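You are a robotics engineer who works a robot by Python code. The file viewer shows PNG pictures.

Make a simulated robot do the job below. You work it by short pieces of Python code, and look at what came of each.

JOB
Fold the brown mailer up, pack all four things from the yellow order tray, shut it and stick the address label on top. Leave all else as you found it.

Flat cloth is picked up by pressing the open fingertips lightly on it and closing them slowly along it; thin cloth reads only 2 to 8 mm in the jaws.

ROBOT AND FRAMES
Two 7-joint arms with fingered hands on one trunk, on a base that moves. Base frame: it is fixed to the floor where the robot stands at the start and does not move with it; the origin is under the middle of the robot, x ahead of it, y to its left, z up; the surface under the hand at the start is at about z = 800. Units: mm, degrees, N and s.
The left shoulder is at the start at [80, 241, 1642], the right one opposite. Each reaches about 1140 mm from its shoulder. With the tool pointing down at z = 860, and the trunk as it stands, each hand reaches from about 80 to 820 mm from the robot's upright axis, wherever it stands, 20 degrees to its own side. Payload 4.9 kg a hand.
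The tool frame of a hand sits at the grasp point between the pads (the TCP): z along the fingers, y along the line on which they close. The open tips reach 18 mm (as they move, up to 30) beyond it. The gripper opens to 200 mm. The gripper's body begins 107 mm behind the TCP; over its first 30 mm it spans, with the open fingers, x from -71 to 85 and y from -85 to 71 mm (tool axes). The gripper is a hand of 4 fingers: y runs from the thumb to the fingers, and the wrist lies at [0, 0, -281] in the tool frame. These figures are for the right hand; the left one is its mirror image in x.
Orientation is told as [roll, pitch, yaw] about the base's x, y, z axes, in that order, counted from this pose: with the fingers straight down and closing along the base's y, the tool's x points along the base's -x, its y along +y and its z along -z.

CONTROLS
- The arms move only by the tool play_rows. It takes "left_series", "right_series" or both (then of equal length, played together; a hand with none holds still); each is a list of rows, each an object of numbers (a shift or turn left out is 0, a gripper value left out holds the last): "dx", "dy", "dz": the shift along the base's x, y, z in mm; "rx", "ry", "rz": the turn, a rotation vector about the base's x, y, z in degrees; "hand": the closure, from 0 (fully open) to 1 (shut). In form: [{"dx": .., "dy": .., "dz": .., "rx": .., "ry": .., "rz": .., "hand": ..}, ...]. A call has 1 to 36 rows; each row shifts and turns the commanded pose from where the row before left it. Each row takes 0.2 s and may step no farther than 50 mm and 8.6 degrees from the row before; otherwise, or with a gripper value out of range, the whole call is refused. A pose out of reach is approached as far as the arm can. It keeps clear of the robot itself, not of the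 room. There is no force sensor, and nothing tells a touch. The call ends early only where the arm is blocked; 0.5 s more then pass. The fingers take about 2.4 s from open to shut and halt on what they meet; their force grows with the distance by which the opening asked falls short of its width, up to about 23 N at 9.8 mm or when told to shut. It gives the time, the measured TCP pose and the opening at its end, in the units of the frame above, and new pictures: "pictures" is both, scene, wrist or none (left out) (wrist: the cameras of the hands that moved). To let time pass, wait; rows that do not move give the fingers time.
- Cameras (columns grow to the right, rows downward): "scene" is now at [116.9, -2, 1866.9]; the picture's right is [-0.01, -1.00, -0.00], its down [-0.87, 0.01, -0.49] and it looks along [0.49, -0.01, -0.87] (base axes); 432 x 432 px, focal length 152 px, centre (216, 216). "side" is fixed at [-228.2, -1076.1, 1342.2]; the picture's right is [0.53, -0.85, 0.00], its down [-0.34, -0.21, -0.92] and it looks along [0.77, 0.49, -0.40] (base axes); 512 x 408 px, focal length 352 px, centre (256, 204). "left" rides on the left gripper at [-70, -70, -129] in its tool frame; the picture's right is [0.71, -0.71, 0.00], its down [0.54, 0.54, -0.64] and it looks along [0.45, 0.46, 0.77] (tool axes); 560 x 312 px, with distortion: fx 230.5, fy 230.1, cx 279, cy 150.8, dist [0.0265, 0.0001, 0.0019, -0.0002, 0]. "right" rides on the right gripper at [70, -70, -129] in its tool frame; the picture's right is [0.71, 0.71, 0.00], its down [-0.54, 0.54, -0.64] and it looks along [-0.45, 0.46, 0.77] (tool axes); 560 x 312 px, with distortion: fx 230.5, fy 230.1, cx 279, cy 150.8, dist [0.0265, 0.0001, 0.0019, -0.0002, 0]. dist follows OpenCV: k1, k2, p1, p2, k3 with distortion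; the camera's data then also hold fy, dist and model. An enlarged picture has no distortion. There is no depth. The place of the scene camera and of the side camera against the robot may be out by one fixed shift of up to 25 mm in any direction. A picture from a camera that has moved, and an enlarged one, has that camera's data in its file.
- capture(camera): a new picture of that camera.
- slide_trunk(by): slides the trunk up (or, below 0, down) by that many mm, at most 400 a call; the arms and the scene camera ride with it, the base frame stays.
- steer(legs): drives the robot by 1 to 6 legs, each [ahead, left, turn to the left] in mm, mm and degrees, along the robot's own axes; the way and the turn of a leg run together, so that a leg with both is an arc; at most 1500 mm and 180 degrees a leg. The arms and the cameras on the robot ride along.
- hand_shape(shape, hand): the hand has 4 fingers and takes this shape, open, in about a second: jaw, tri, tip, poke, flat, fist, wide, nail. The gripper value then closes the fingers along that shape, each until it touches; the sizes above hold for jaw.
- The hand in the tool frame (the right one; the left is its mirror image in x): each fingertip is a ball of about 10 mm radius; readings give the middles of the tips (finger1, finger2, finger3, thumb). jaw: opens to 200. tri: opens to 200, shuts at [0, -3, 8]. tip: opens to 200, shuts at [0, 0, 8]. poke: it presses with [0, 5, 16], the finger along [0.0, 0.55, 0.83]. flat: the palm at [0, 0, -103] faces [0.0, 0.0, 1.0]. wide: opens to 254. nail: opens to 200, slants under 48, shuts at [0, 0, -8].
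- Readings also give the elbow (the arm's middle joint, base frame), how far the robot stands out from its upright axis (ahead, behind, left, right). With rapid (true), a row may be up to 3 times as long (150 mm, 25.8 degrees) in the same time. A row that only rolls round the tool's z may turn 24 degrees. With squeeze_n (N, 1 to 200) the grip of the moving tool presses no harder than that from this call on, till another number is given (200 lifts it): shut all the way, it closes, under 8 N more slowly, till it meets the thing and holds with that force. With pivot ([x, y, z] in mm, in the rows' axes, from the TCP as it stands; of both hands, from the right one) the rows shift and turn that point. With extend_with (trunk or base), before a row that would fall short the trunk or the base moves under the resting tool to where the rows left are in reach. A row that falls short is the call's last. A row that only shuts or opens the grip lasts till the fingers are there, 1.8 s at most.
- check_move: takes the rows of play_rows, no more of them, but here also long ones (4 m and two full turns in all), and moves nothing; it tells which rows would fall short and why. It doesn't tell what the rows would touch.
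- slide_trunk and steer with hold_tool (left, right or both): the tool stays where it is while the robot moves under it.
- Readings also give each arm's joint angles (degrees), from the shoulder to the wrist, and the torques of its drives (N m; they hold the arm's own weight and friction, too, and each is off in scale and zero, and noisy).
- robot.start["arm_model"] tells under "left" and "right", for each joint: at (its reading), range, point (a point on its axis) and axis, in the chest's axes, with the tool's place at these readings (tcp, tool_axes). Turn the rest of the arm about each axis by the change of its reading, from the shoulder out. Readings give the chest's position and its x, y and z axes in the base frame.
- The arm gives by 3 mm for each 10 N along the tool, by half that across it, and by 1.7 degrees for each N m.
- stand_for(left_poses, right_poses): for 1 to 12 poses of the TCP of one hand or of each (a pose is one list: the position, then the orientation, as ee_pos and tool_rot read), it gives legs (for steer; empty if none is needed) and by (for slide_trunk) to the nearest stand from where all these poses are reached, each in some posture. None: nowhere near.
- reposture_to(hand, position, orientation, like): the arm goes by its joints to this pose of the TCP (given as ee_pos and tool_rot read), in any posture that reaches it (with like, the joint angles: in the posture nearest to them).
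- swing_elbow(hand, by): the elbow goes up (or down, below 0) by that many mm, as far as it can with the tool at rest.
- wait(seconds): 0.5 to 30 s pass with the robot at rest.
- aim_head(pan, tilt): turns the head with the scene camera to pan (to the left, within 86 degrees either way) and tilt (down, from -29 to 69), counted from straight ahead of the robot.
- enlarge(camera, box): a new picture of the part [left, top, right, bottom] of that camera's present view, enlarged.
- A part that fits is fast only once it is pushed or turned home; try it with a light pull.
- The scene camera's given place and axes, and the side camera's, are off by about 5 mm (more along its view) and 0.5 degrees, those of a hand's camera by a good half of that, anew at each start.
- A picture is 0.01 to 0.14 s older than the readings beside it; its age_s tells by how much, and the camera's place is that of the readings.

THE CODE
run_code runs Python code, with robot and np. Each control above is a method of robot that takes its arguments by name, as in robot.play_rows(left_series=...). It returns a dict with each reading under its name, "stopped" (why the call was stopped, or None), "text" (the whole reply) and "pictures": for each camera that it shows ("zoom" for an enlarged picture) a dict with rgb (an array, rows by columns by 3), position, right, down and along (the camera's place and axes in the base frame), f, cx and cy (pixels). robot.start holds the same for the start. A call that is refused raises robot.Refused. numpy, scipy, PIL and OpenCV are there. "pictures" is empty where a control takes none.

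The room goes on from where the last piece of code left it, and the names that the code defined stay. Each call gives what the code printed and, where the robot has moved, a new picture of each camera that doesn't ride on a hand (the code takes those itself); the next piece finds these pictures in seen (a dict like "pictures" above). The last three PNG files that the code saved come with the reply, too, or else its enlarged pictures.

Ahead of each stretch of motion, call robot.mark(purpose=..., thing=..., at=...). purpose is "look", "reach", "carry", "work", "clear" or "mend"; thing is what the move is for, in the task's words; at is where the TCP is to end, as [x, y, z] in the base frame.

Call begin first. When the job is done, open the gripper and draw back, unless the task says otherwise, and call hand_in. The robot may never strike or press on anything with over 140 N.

Request:
begin()

```text
The code runs in /workdir/runs/start0.
t: 0.0
left_ee_pos: [543.9, 219.9, 1041.8]
left_tool_rot: [0.0, 0.0, 0.0]
left_gripper_width: 200.0
left_shape: jaw
left_fingertips: [[-110.0, 0.4, 8.5], [0.2, 110.6, 8.2], [110.0, -0.8, 9.0], [-0.1, -110.0, 8.1]]
left_joint angles: [-4.3, 3.1, 2.0, 110.6, -0.1, -113.6, 92.3]
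left_joint torques: [1.36, 10.82, 0.55, 10.03, 0.01, 0.38, 0.3]
left_elbow: [147.0, 235.3, 1194.8]
right_ee_pos: [631.7, -349.0, 1046.5]
right_tool_rot: [0.0, 0.0, 0.0]
right_gripper_width: 199.7
right_shape: jaw
right_fingertips: [[109.6, 0.0, 8.2], [-0.1, 108.6, 8.2], [-109.1, 0.0, 8.4], [0.3, -109.3, 7.2]]
right_joint angles: [37.5, 17.5, -32.9, 95.6, 10.0, -110.0, -92.3]
right_joint torques: [-0.87, 21.66, -0.25, 12.39, 0.41, 0.07, -0.06]
right_elbow: [229.3, -325.8, 1226.4]
trunk travel left (down, up): [-660.0, 180.0]
robot x, y, heading: [-2.0, -3.1, 0.0]
stands out: [752.0, 300.0, 342.0, 470.0]
chest position: [5.7, -1.2, 1641.8]
chest axes: [[1.0, 0.0, -0.0034], [0.0, 1.0, 0.0005], [0.0034, -0.0005, 1.0]]
head pan, tilt: [-0.7, 60.2]
at 0 s; pictures: scene, side
```

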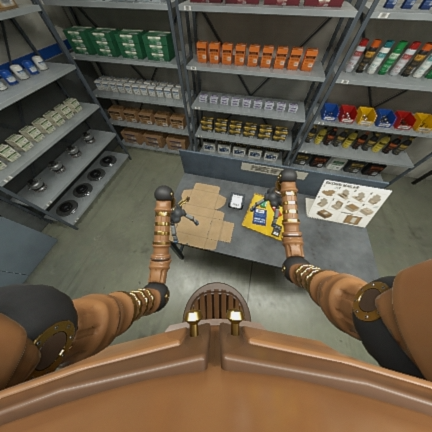

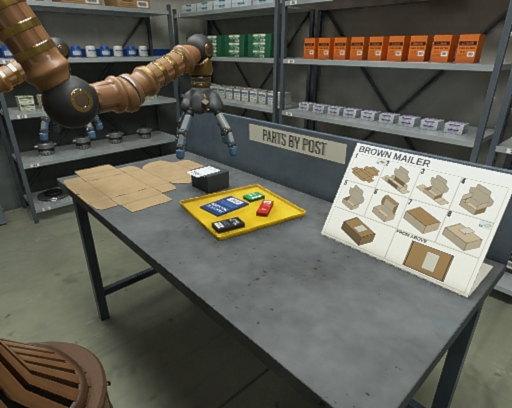

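```python
from PIL import Image
import json
print(robot.start.keys())
def save(p,name,scale=1):
    im=Image.fromarray(np.asarray(p['rgb']).astype(np.uint8))
    if scale!=1: im=im.resize((int(im.width*scale),int(im.height*scale)),Image.LANCZOS)
    im.save(name)
r=robot.enlarge(camera='side',box=[320,135,512,300]); z=r['pictures']['zoom']; print(z['rgb'].shape, {k:v for k,v in z.items() if k!='rgb'}); save(z,'a.png')
r=robot.enlarge(camera='side',box=[55,140,215,230]); z=r['pictures']['zoom']; save(z,'b.png')
r=robot.enlarge(camera='scene',box=[165,170,255,260]); z=r['pictures']['zoom']; save(z,'c.png')
print(robot.start['arm_model'])
```

```text
dict_keys(['stopped', 'text', 't', 'left_ee_pos', 'left_tool_rot', 'left_gripper_width', 'left_shape', 'left_fingertips', 'left_joint angles', 'left_joint torques', 'left_elbow', 'right_ee_pos', 'right_tool_rot', 'right_gripper_width', 'right_shape', 'right_fingertips', 'right_joint angles', 'right_joint torques', 'right_elbow', 'trunk travel left (down, up)', 'robot x, y, heading', 'stands out', 'chest position', 'chest axes', 'head pan, tilt', 'pictures', 'arm_model'])
(408, 512, 3) {'position': array([ -228.2, -1076.1,  1342.2]), 'right': array([ 0.5339, -0.8456,  0.    ]), 'down': array([-0.3394, -0.2143, -0.9159]), 'along': array([ 0.7745,  0.489 , -0.4014]), 'f': 870.4, 'cx': -121.0, 'cy': 170.6, 'age_s': 0.032}
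{'left': {'at': [-4.29, 3.14, 1.98, 110.62, -0.13, -113.62, 92.27], 'range': [[-107.0, 107.0], [-66.0, 124.0], [-147.0, 147.0], [2.0, 147.0], [-164.0, 164.0], [-115.0, 115.0], [-172.0, 172.0]], 'point': [[74.0, 241.9, 110.6], [74.4, 241.8, 0.3], [82.2, 241.2, -133.7], [141.7, 238.1, -443.8], [279.1, 232.6, -428.0], [535.4, 222.4, -314.0], [535.8, 222.4, -384.0]], 'axis': [[-0.0034, 0.0005, 1.0], [-0.0748, -0.9972, 0.0003], [-0.058, 0.0046, 0.9983], [-0.0405, -0.9992, 0.0023], [-0.9132, 0.0361, -0.4059], [-0.0396, -0.9992, 0.0003], [-0.0057, 0.0005, 1.0]], 'slides': [False, False, False, False, False, False, False], 'tcp': [537.0, 222.3, -594.7], 'tool_axes': [[-1.0, 0.0, -0.0057], [0.0, 1.0, -0.0005], [0.0057, -0.0005, -1.0]]}, 'right': {'at': [37.46, 17.5, -32.93, 95.58, 10.02, -110.0, -92.29], 'range': [[-107.0, 107.0], [-66.0, 124.0], [-147.0, 147.0], [2.0, 147.0], [-164.0, 164.0], [-115.0, 115.0], [-172.0, 172.0]], 'point': [[74.0, -240.0, 110.8], [74.4, -240.0, 0.5], [106.9, -264.7, -127.3], [222.6, -324.4, -415.0], [360.2, -337.1, -407.3], [623.3, -347.5, -309.9], [623.6, -347.5, -379.9]], 'axis': [[0.0034, -0.0005, -1.0], [-0.6082, -0.7937, -0.0016], [0.242, -0.1835, -0.9528], [-0.0995, -0.9815, 0.1637], [0.9371, -0.0371, 0.3472], [-0.0397, -0.9992, 0.0005], [0.0055, -0.0007, -1.0]], 'slides': [False, False, False, False, False, False, False], 'tcp': [624.8, -347.7, -590.6], 'tool_axes': [[-1.0, -0.0003, -0.0055], [-0.0003, 1.0, -0.0007], [0.0055, -0.0007, -1.0]]}}
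at 0 s; pictures: a.png, b.png, c.png
```

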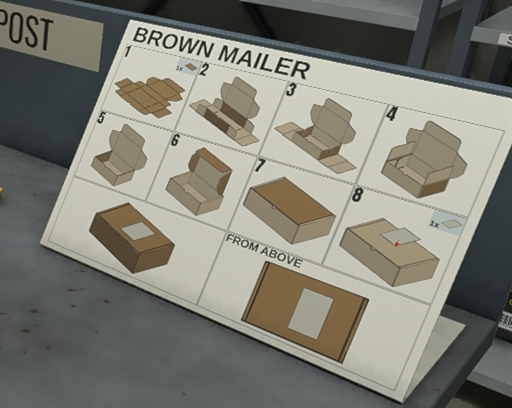

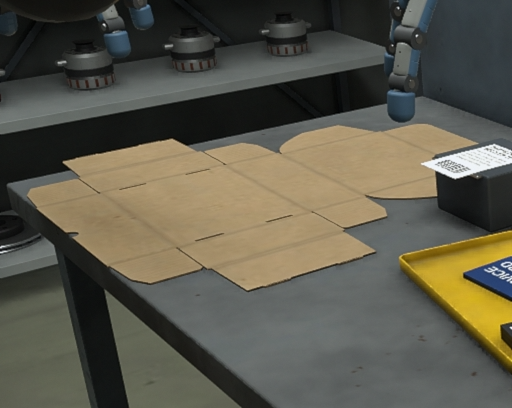

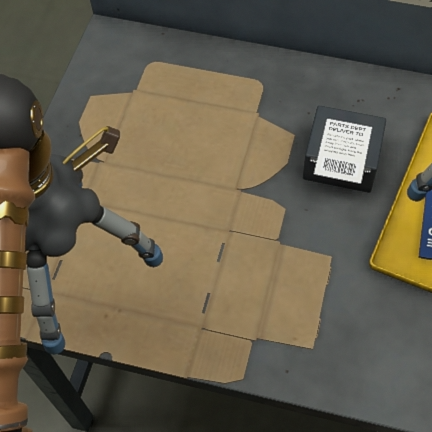

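```python
def zoom(cam,box,name=None,scale=1):
    r=robot.enlarge(camera=cam,box=box); z=r['pictures']['zoom']
    if name: save(z,name,scale)
    return z
zoom('side',[345,150,425,214],'a.png',2)
zoom('side',[415,160,505,232],'b.png',2)
zoom('side',[335,175,415,239],'c.png',2)
```

```text
at 0 s; pictures: a.png, b.png, c.png
```

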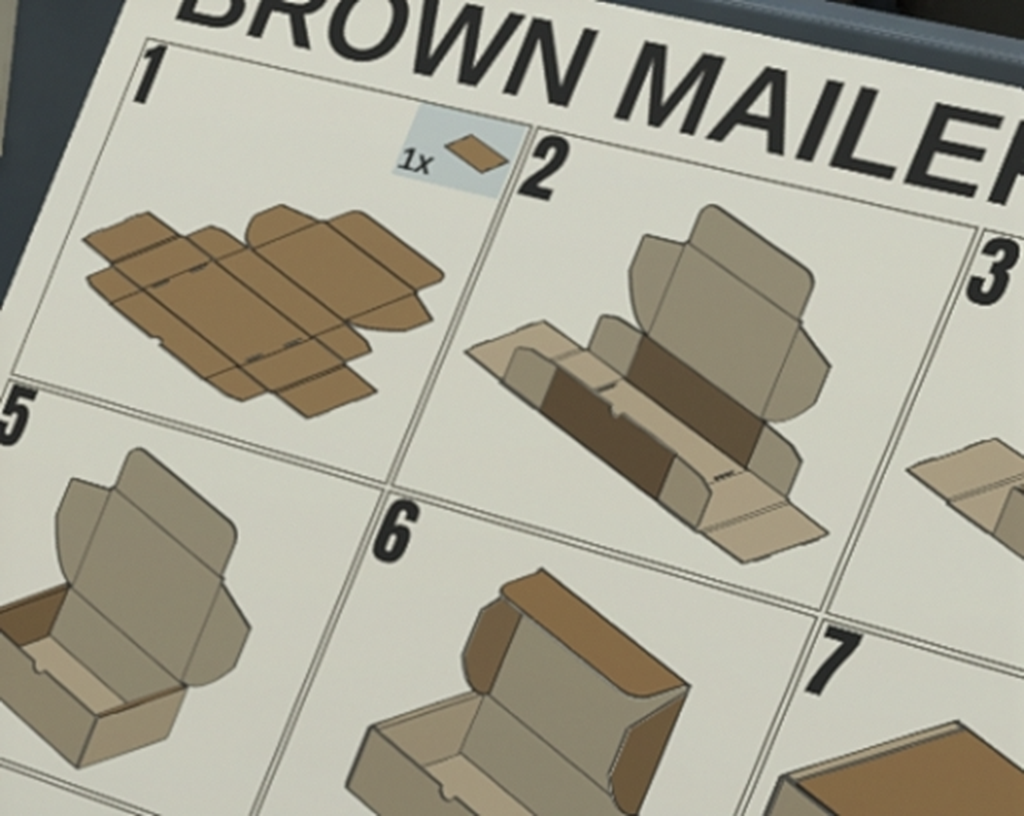

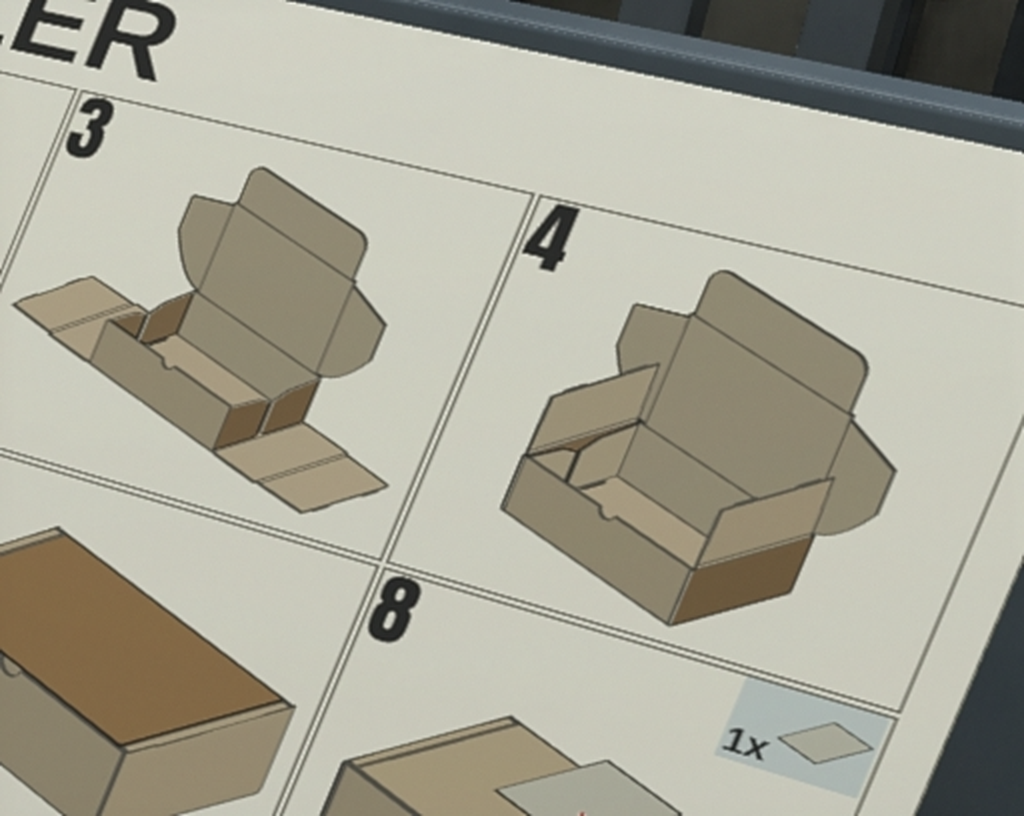

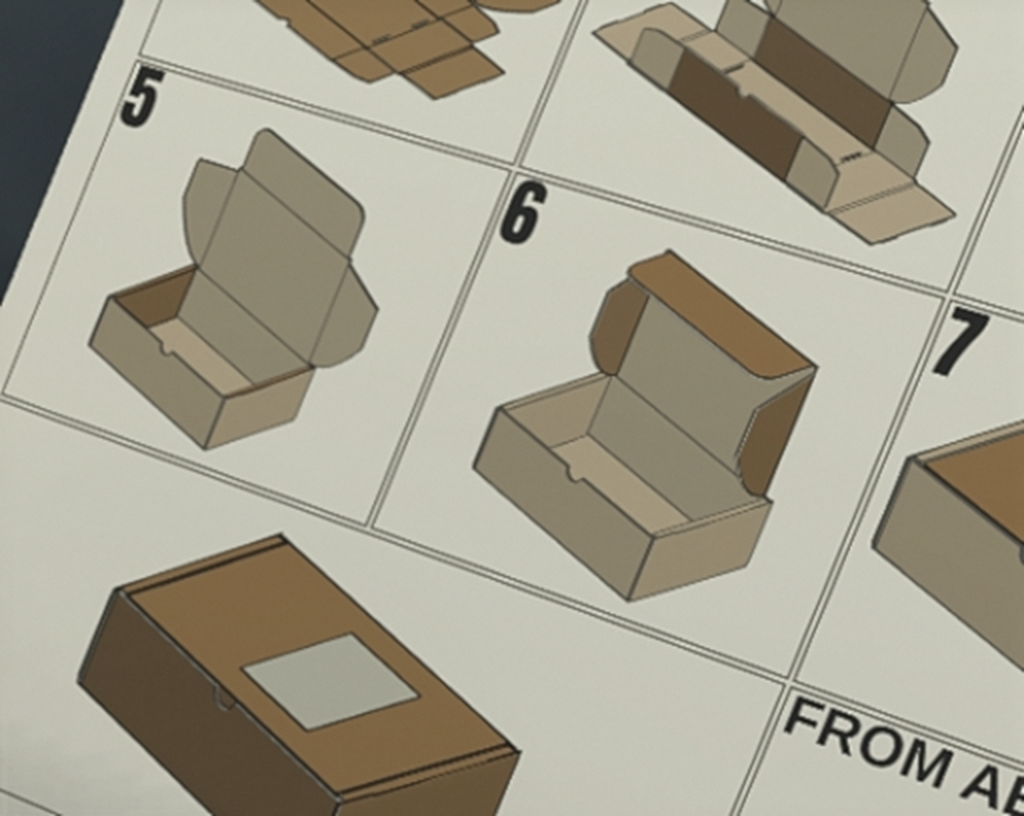

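```python
zoom('side',[395,195,495,275],'a.png',2)
L=robot.capture(camera='left')['pictures']['left']; save(L,'b.png',2)
R=robot.capture(camera='right')['pictures']['right']; save(R,'c.png',2)
print({k:v for k,v in L.items() if k!='rgb'});print({k:v for k,v in R.items() if k!='rgb'})
```

```text
{'position': array([ 614.4,  150.7, 1171.2]), 'right': array([-7.062e-01, -7.080e-01,  4.000e-04]), 'down': array([-0.5415,  0.5404,  0.644 ]), 'along': array([-0.4562,  0.4546, -0.765 ]), 'f': 230.5, 'cx': 279.0, 'cy': 150.8, 'fy': 230.1, 'dist': array([ 0.0265,  0.0001,  0.0019, -0.0002,  0.    ]), 'model': 'radial', 'age_s': 0.036}
{'position': array([ 562.4, -418.7, 1175.4]), 'right': array([-0.7079,  0.7063,  0.001 ]), 'down': array([0.5423, 0.5426, 0.6416]), 'along': array([ 0.4526,  0.4546, -0.7671]), 'f': 230.5, 'cx': 279.0, 'cy': 150.8, 'fy': 230.1, 'dist': array([ 0.0265,  0.0001,  0.0019, -0.0002,  0.    ]), 'model': 'radial', 'age_s': 0.025}
at 0 s; pictures: a.png, b.png, c.png
```

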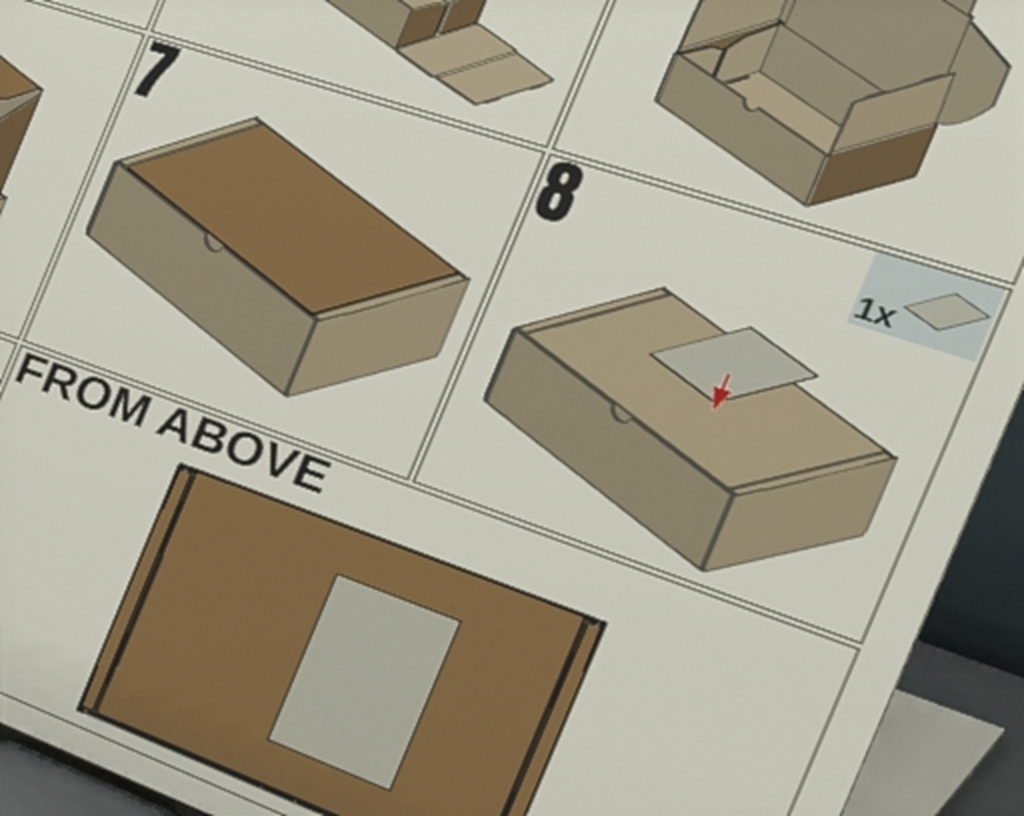

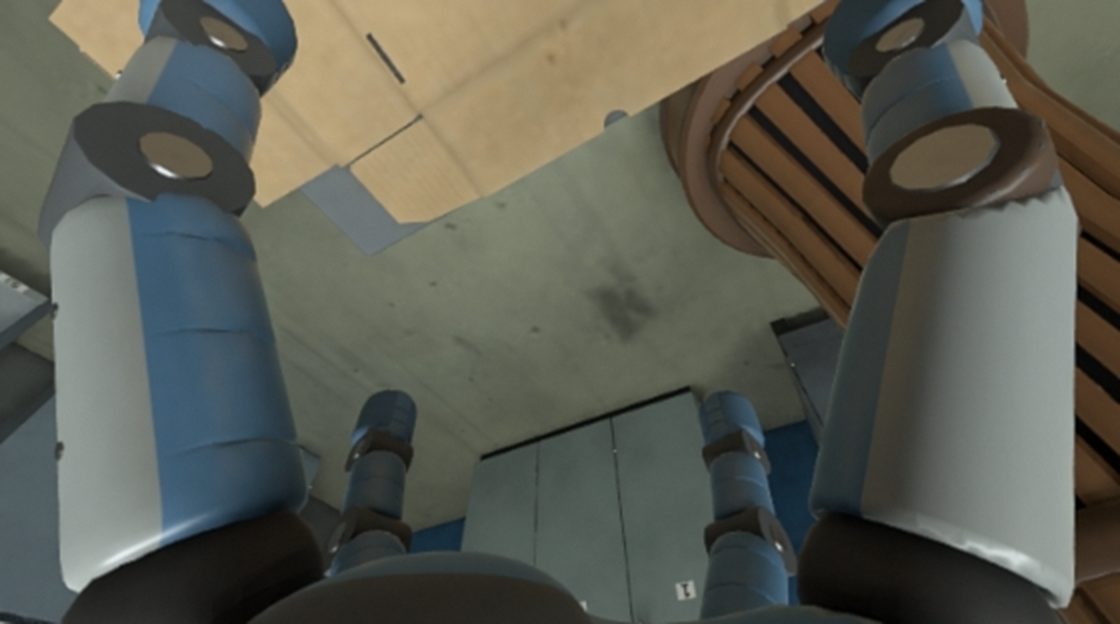

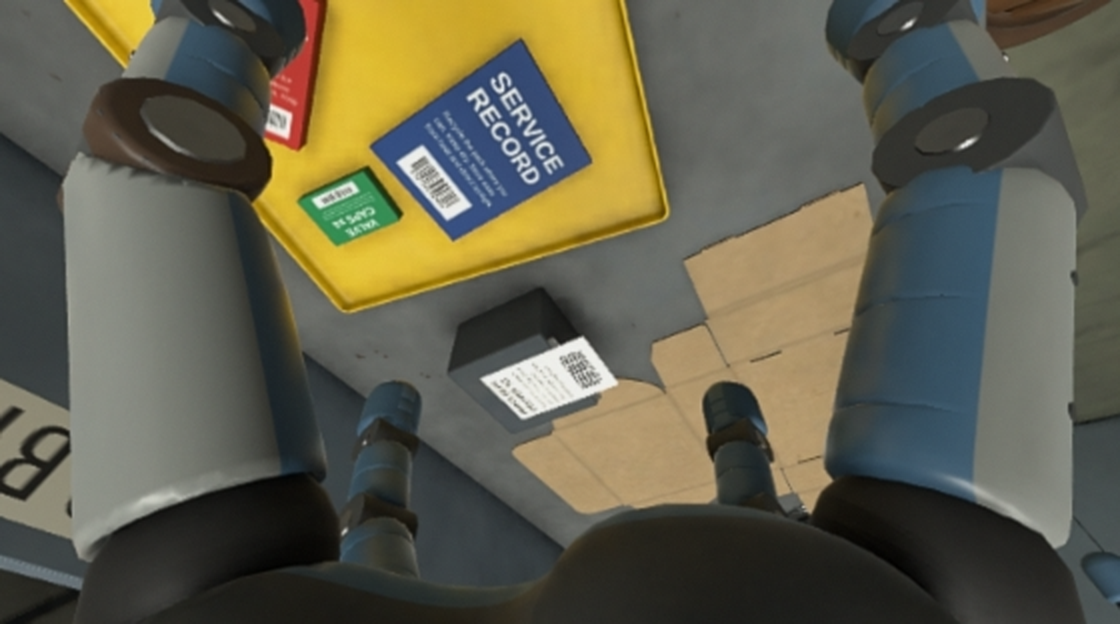

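```python
import cv2
from PIL import ImageDraw
def proj(c,P):
    P=np.asarray(P,float); d=P-np.asarray(c['position'])
    x=d@np.asarray(c['right']); y=d@np.asarray(c['down']); z=d@np.asarray(c['along'])
    x=x/z;y=y/z
    if 'dist' in c and c.get('dist') is not None:
        k1,k2,p1,p2,k3=c['dist']; r2=x*x+y*y; rad=1+k1*r2+k2*r2**2+k3*r2**3
        x,y=x*rad+2*p1*x*y+p2*(r2+2*x*x), y*rad+p1*(r2+2*y*y)+2*p2*x*y
    return np.stack([c['cx']+c['f']*x, c['cy']+c.get('fy',c['f'])*y],-1)
def ray(c,u,v):
    x=(u-c['cx'])/c['f']; y=(v-c['cy'])/c.get('fy',c['f'])
    if 'dist' in c and c.get('dist') is not None:
        p=cv2.undistortPoints(np.array([[[x,y]]],float),np.eye(3),np.array(c['dist']))[0,0]; x,y=p
    d=np.asarray(c['along'])+x*np.asarray(c['right'])+y*np.asarray(c['down'])
    return np.asarray(c['position'],float), d/np.linalg.norm(d)
def onz(c,u,v,z):
    o,d=ray(c,u,v); return o+d*(z-o[2])/d[2]
def tri(obs):
    A=np.zeros((3,3));b=np.zeros(3)
    rs=[ray(*o) for o in obs]
    for o,d in rs:
        M=np.eye(3)-np.outer(d,d);A+=M;b+=M@o
    P=np.linalg.solve(A,b)
    return P,[float(np.linalg.norm(np.cross(P-o,d))) for o,d in rs]
def ortho(c,z,xr,yr,s=2,name=None,grid=50):
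    # image: up=+x, left=+y
    H=int((xr[1]-xr[0])*s);W=int((yr[1]-yr[0])*s)
    X=xr[1]-(np.arange(H)+.5)/s; Y=yr[1]-(np.arange(W)+.5)/s
    P=np.stack(np.broadcast_arrays(X[:,None],Y[None,:],np.full((1,1),z)),-1)
    uv=proj(c,P)-0.5
    im=cv2.remap(np.asarray(c['rgb']).astype(np.uint8),uv[...,0].astype(np.float32),uv[...,1].astype(np.float32),cv2.INTER_CUBIC)
    I=Image.fromarray(im);D=ImageDraw.Draw(I,'RGBA')
    if grid:
        for x in np.arange(np.ceil(xr[0]/grid)*grid,xr[1],grid):
            D.line([(0,(xr[1]-x)*s),(W,(xr[1]-x)*s)],fill=(0,255,255,70));D.text((2,(xr[1]-x)*s),str(int(x)),fill=(0,255,255,255))
        for y in np.arange(np.ceil(yr[0]/grid)*grid,yr[1],grid):
            D.line([((yr[1]-y)*s,0),((yr[1]-y)*s,H)],fill=(0,255,255,70));D.text(((yr[1]-y)*s+2,2),str(int(y)),fill=(0,255,255,255))
    if name:I.save(name)
    return I
S0=zoom('scene',[165,170,255,260]); D0=zoom('side',[55,140,215,230])
L0=L;R0=R
ortho(S0,802,(330,880),(-180,420),1.8,'a.png')
ortho(D0,802,(330,880),(-180,420),1.8,'b.png')
ortho(R0,802,(330,880),(-180,420),1.8,'c.png')
```

```text
at 0 s; pictures: a.png, b.png, c.png
```

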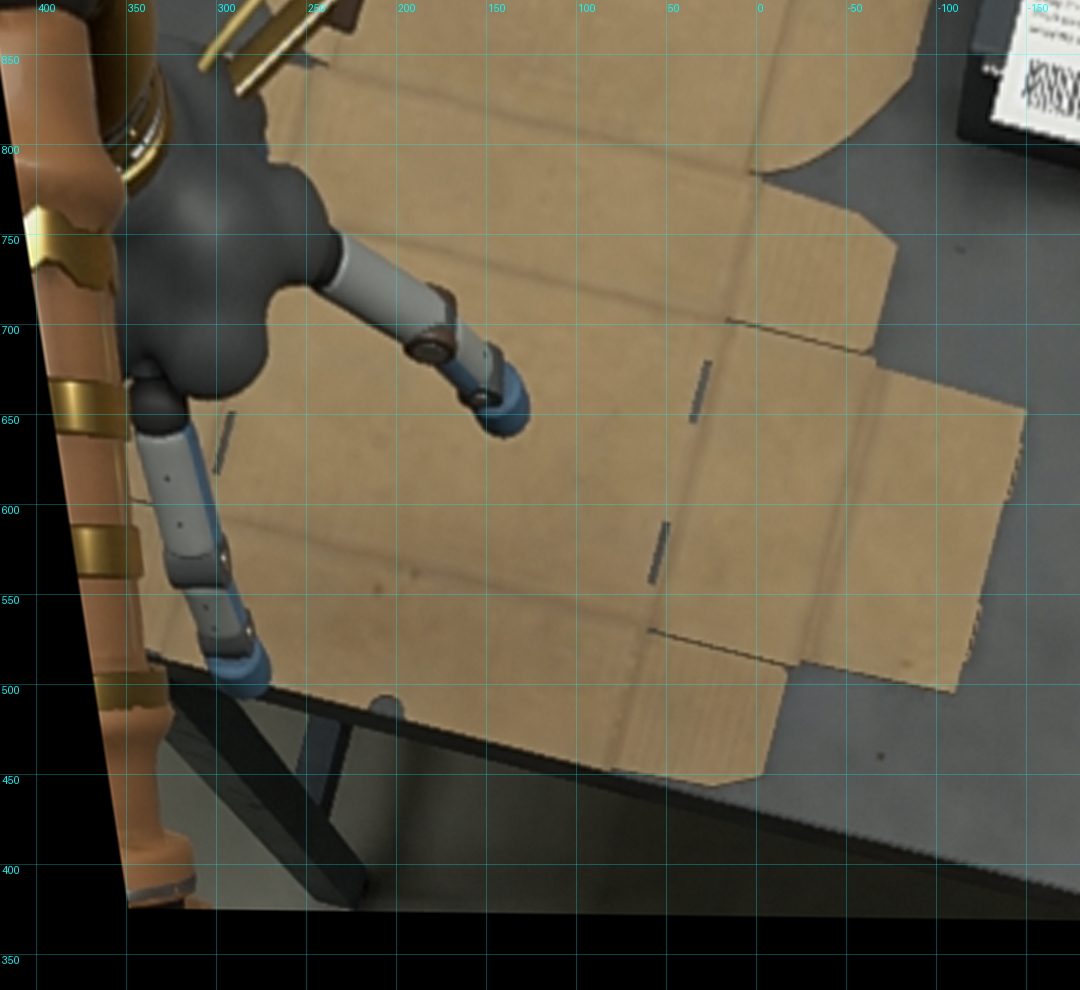

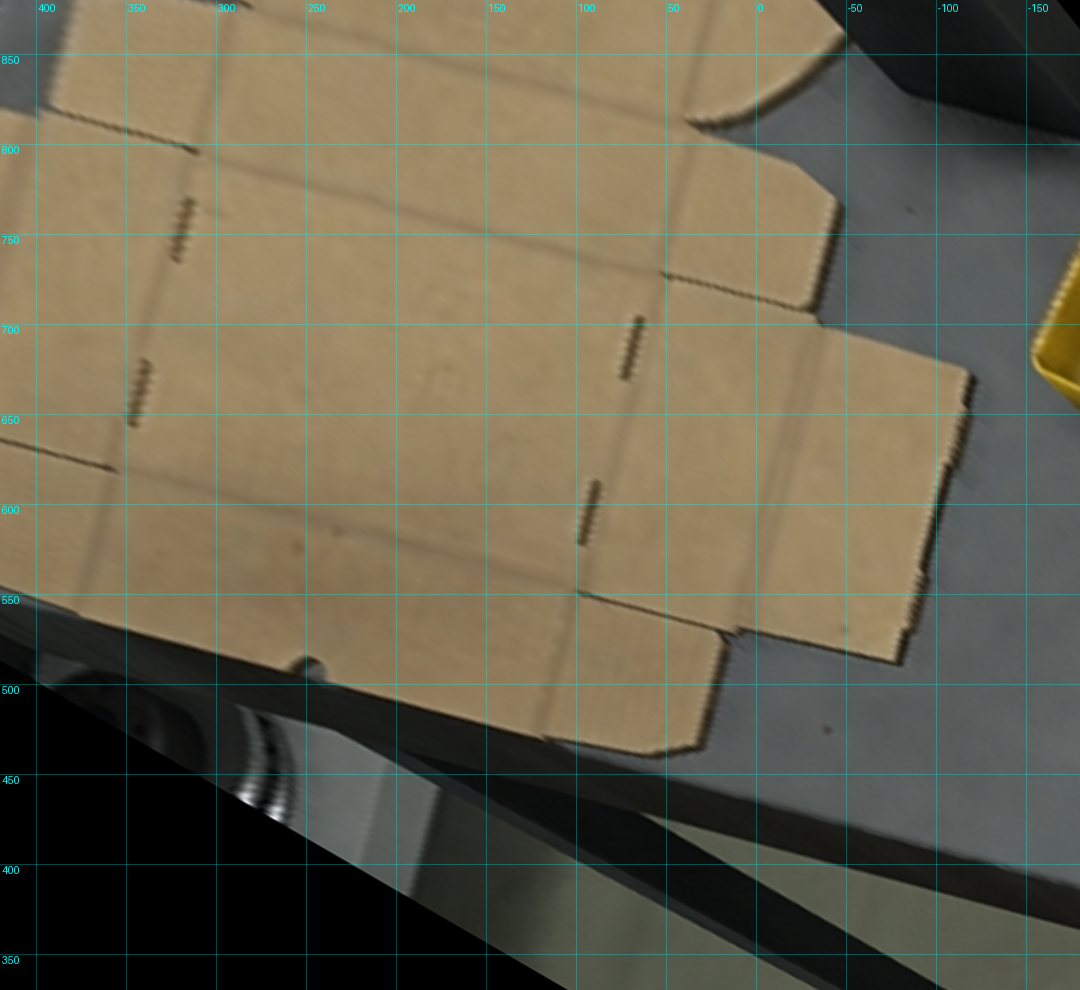

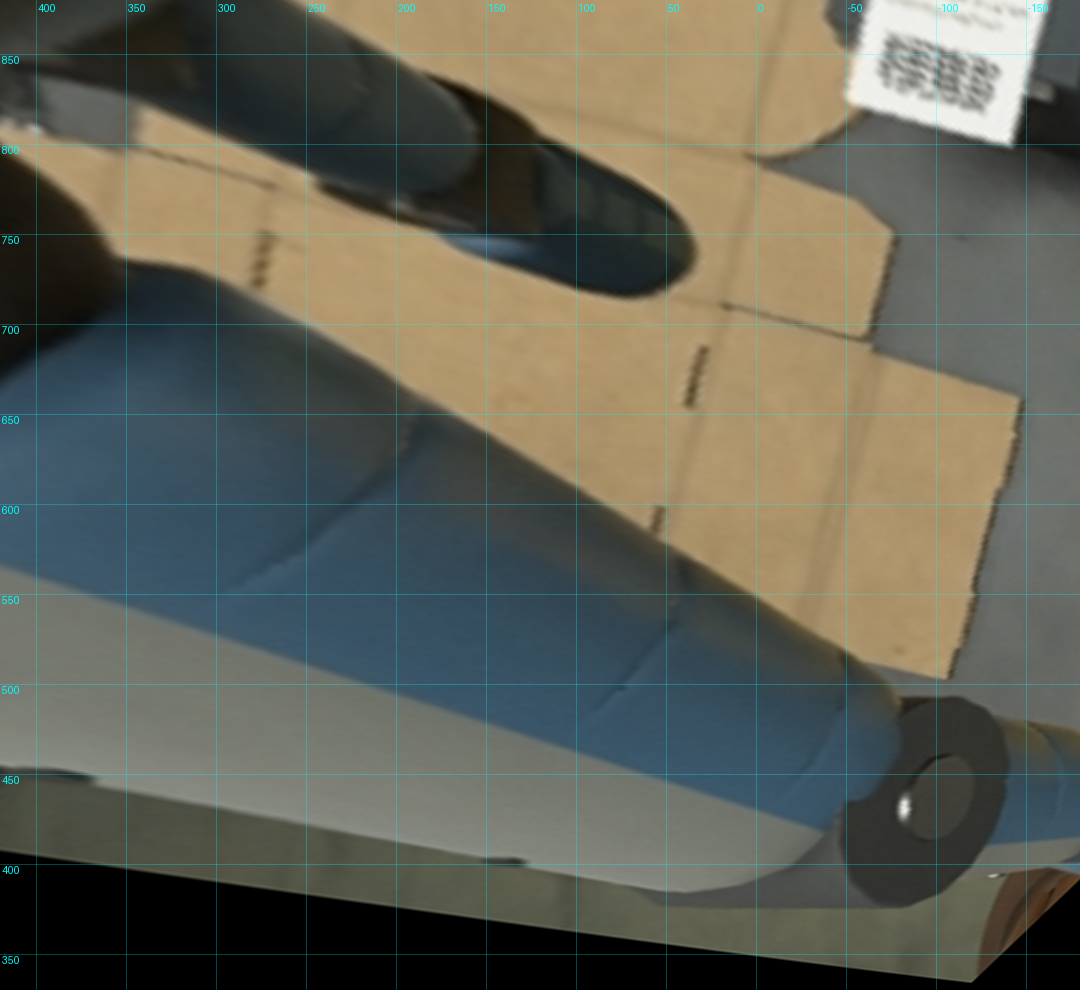

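```python
ortho(L0,802,(400,880),(0,600),1.8,'a.png')
S1=zoom('scene',[165,160,305,300])
ortho(S1,802,(300,1150),(-650,550),0.95,'b.png')
D1=zoom('side',[170,150,320,260],'c.png',2)
```

```text
at 0 s; pictures: a.png, b.png, c.png
```

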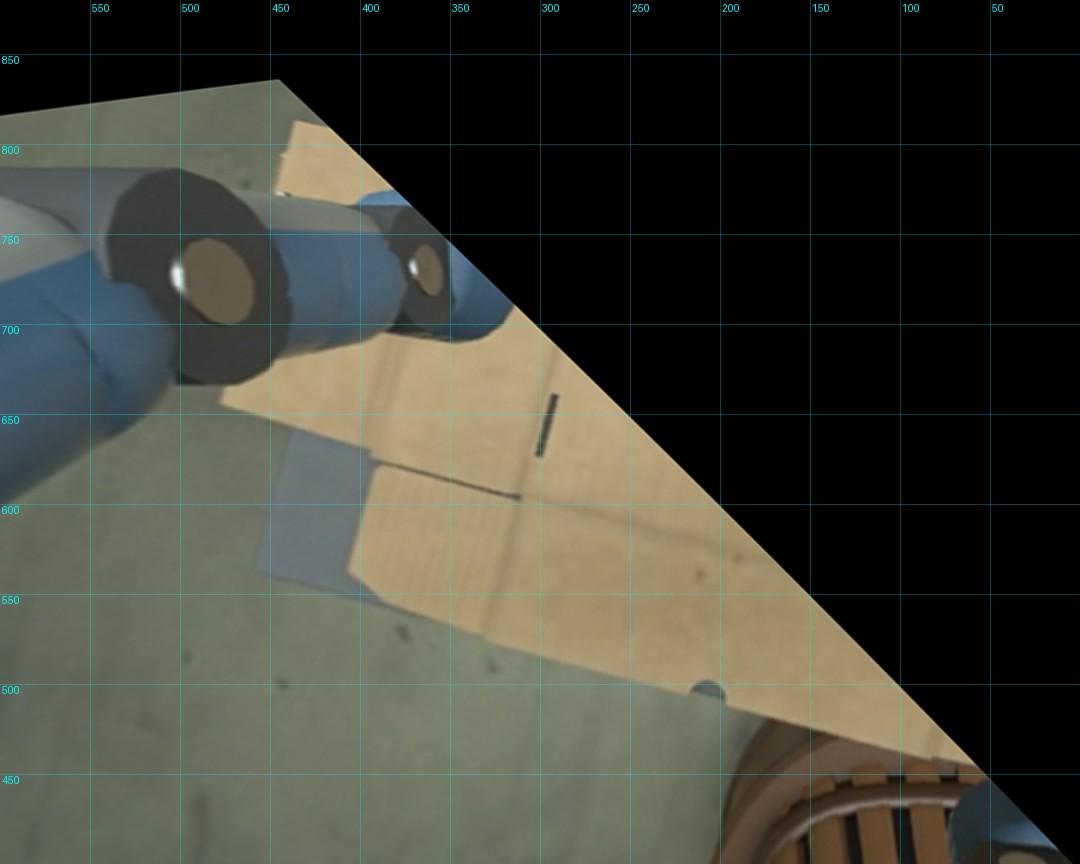

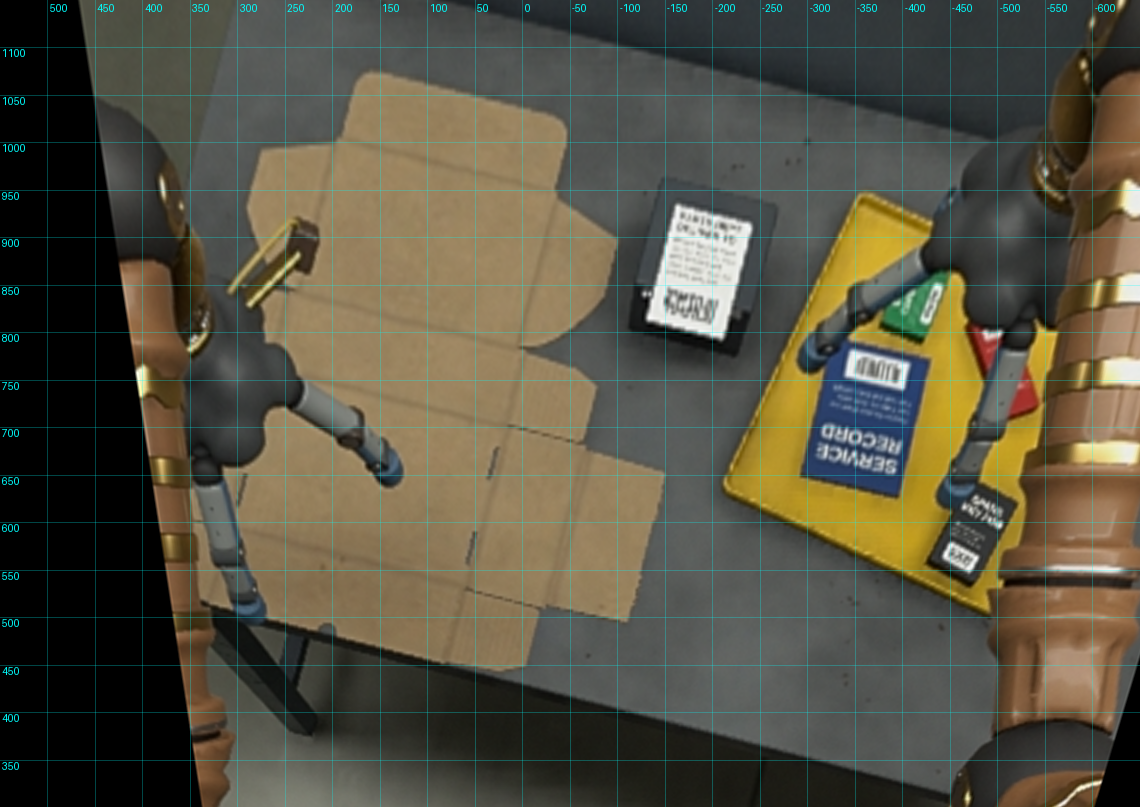

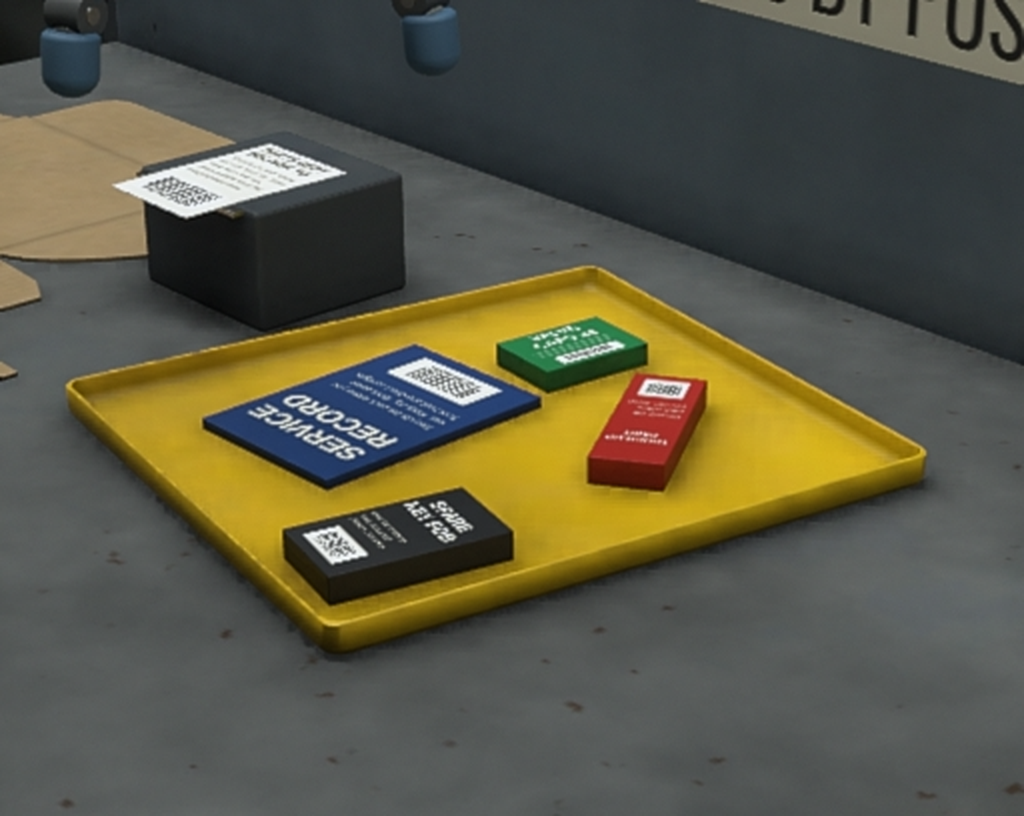

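```python
zoom('side',[110,170,180,226],'a.png',2)
zoom('side',[52,160,122,216],'b.png',2)
zoom('side',[135,145,205,201],'c.png',2)
```

```text
at 0 s; pictures: a.png, b.png, c.png
```

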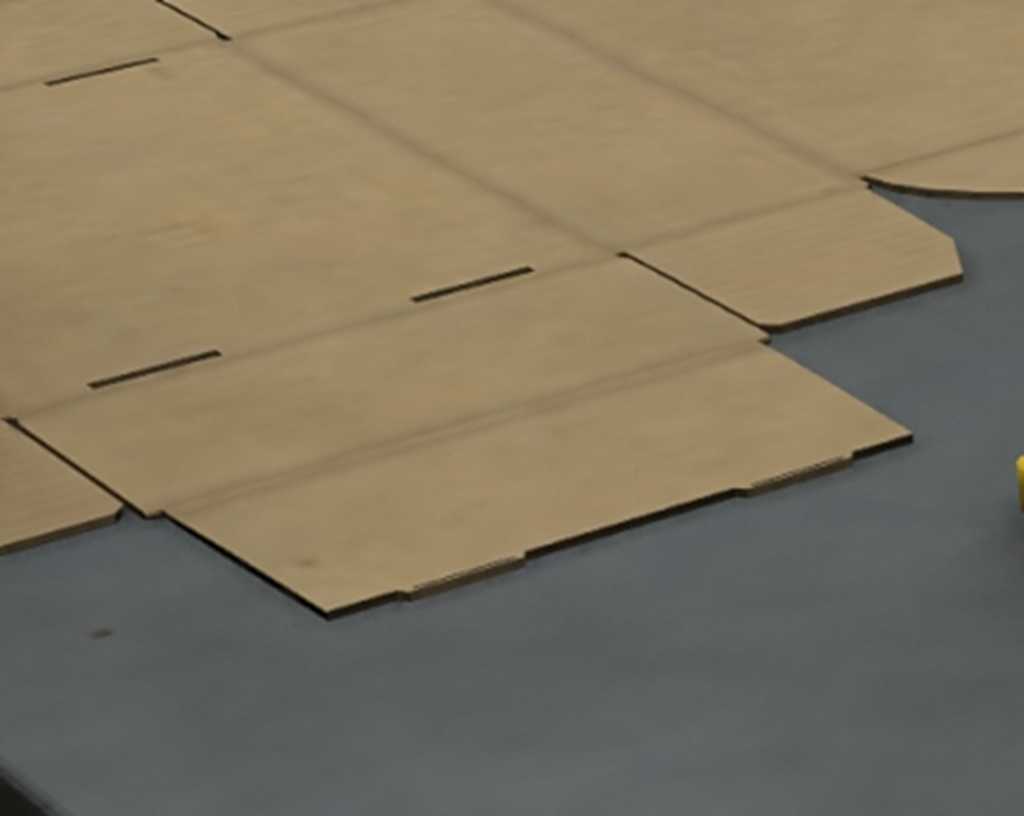

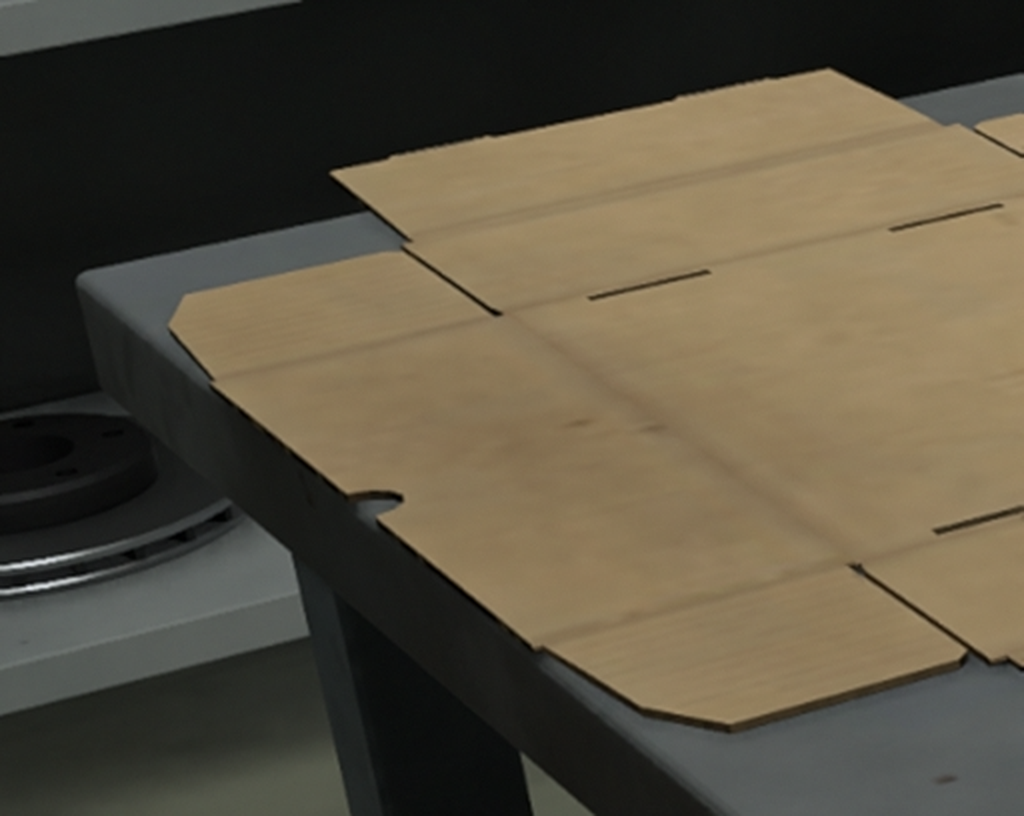

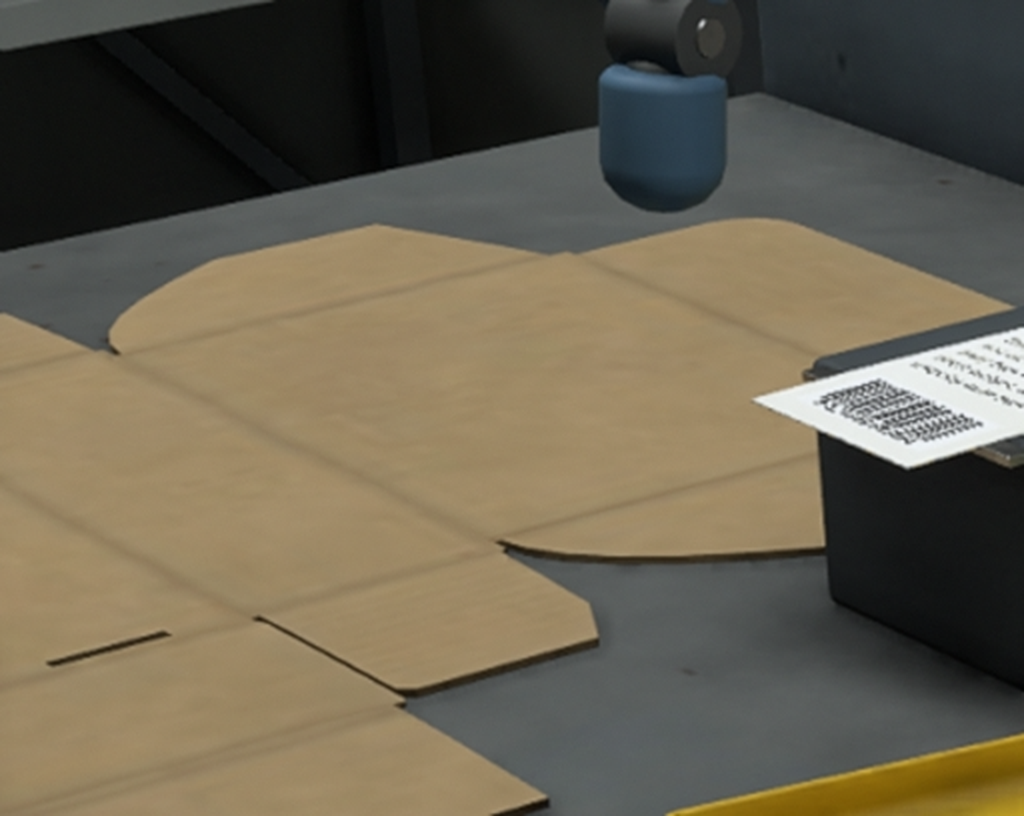

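```python
def orthoF(c,O,ang,z,ur,vr,s=2,name=None,grid=20,lab=True):
    a=np.radians(ang);U=np.array([np.cos(a),np.sin(a),0]);V=np.array([-np.sin(a),np.cos(a),0])
    H=int((ur[1]-ur[0])*s);W=int((vr[1]-vr[0])*s)
    X=ur[1]-(np.arange(H)+.5)/s; Y=vr[1]-(np.arange(W)+.5)/s
    P=np.array([O[0],O[1],z])+X[:,None,None]*U+Y[None,:,None]*V
    uv=proj(c,P)-0.5
    im=cv2.remap(np.asarray(c['rgb']).astype(np.uint8),uv[...,0].astype(np.float32),uv[...,1].astype(np.float32),cv2.INTER_CUBIC)
    I=Image.fromarray(im);D=ImageDraw.Draw(I,'RGBA')
    if grid:
        for x in np.arange(np.ceil(ur[0]/grid)*grid,ur[1],grid):
            D.line([(0,(ur[1]-x)*s),(W,(ur[1]-x)*s)],fill=(0,255,255,90 if x%100==0 else 35));D.text((2,(ur[1]-x)*s),str(int(x)),fill=(0,255,255,255))
        for y in np.arange(np.ceil(vr[0]/grid)*grid,vr[1],grid):
            D.line([((vr[1]-y)*s,0),((vr[1]-y)*s,H)],fill=(0,255,255,90 if y%100==0 else 35));D.text(((vr[1]-y)*s+2,2),str(int(y)),fill=(0,255,255,255))
    if name:I.save(name)
    return I
Sa=zoom('scene',[165,200,237,272]); Sb=zoom('scene',[170,175,242,247])
orthoF(Sa,(648,163),-14.2,802,(-200,200),(-330,200),2.2,'a.png')
orthoF(Sb,(648,163),-14.2,802,(60,460),(-330,240),2.0,'b.png')
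Dq=zoom('side',[52,150,205,240])
orthoF(Dq,(671,205),-14.2,802,(-200,460),(-330,330),1.7,'c.png')
```

```text
at 0 s; pictures: a.png, b.png, c.png
```

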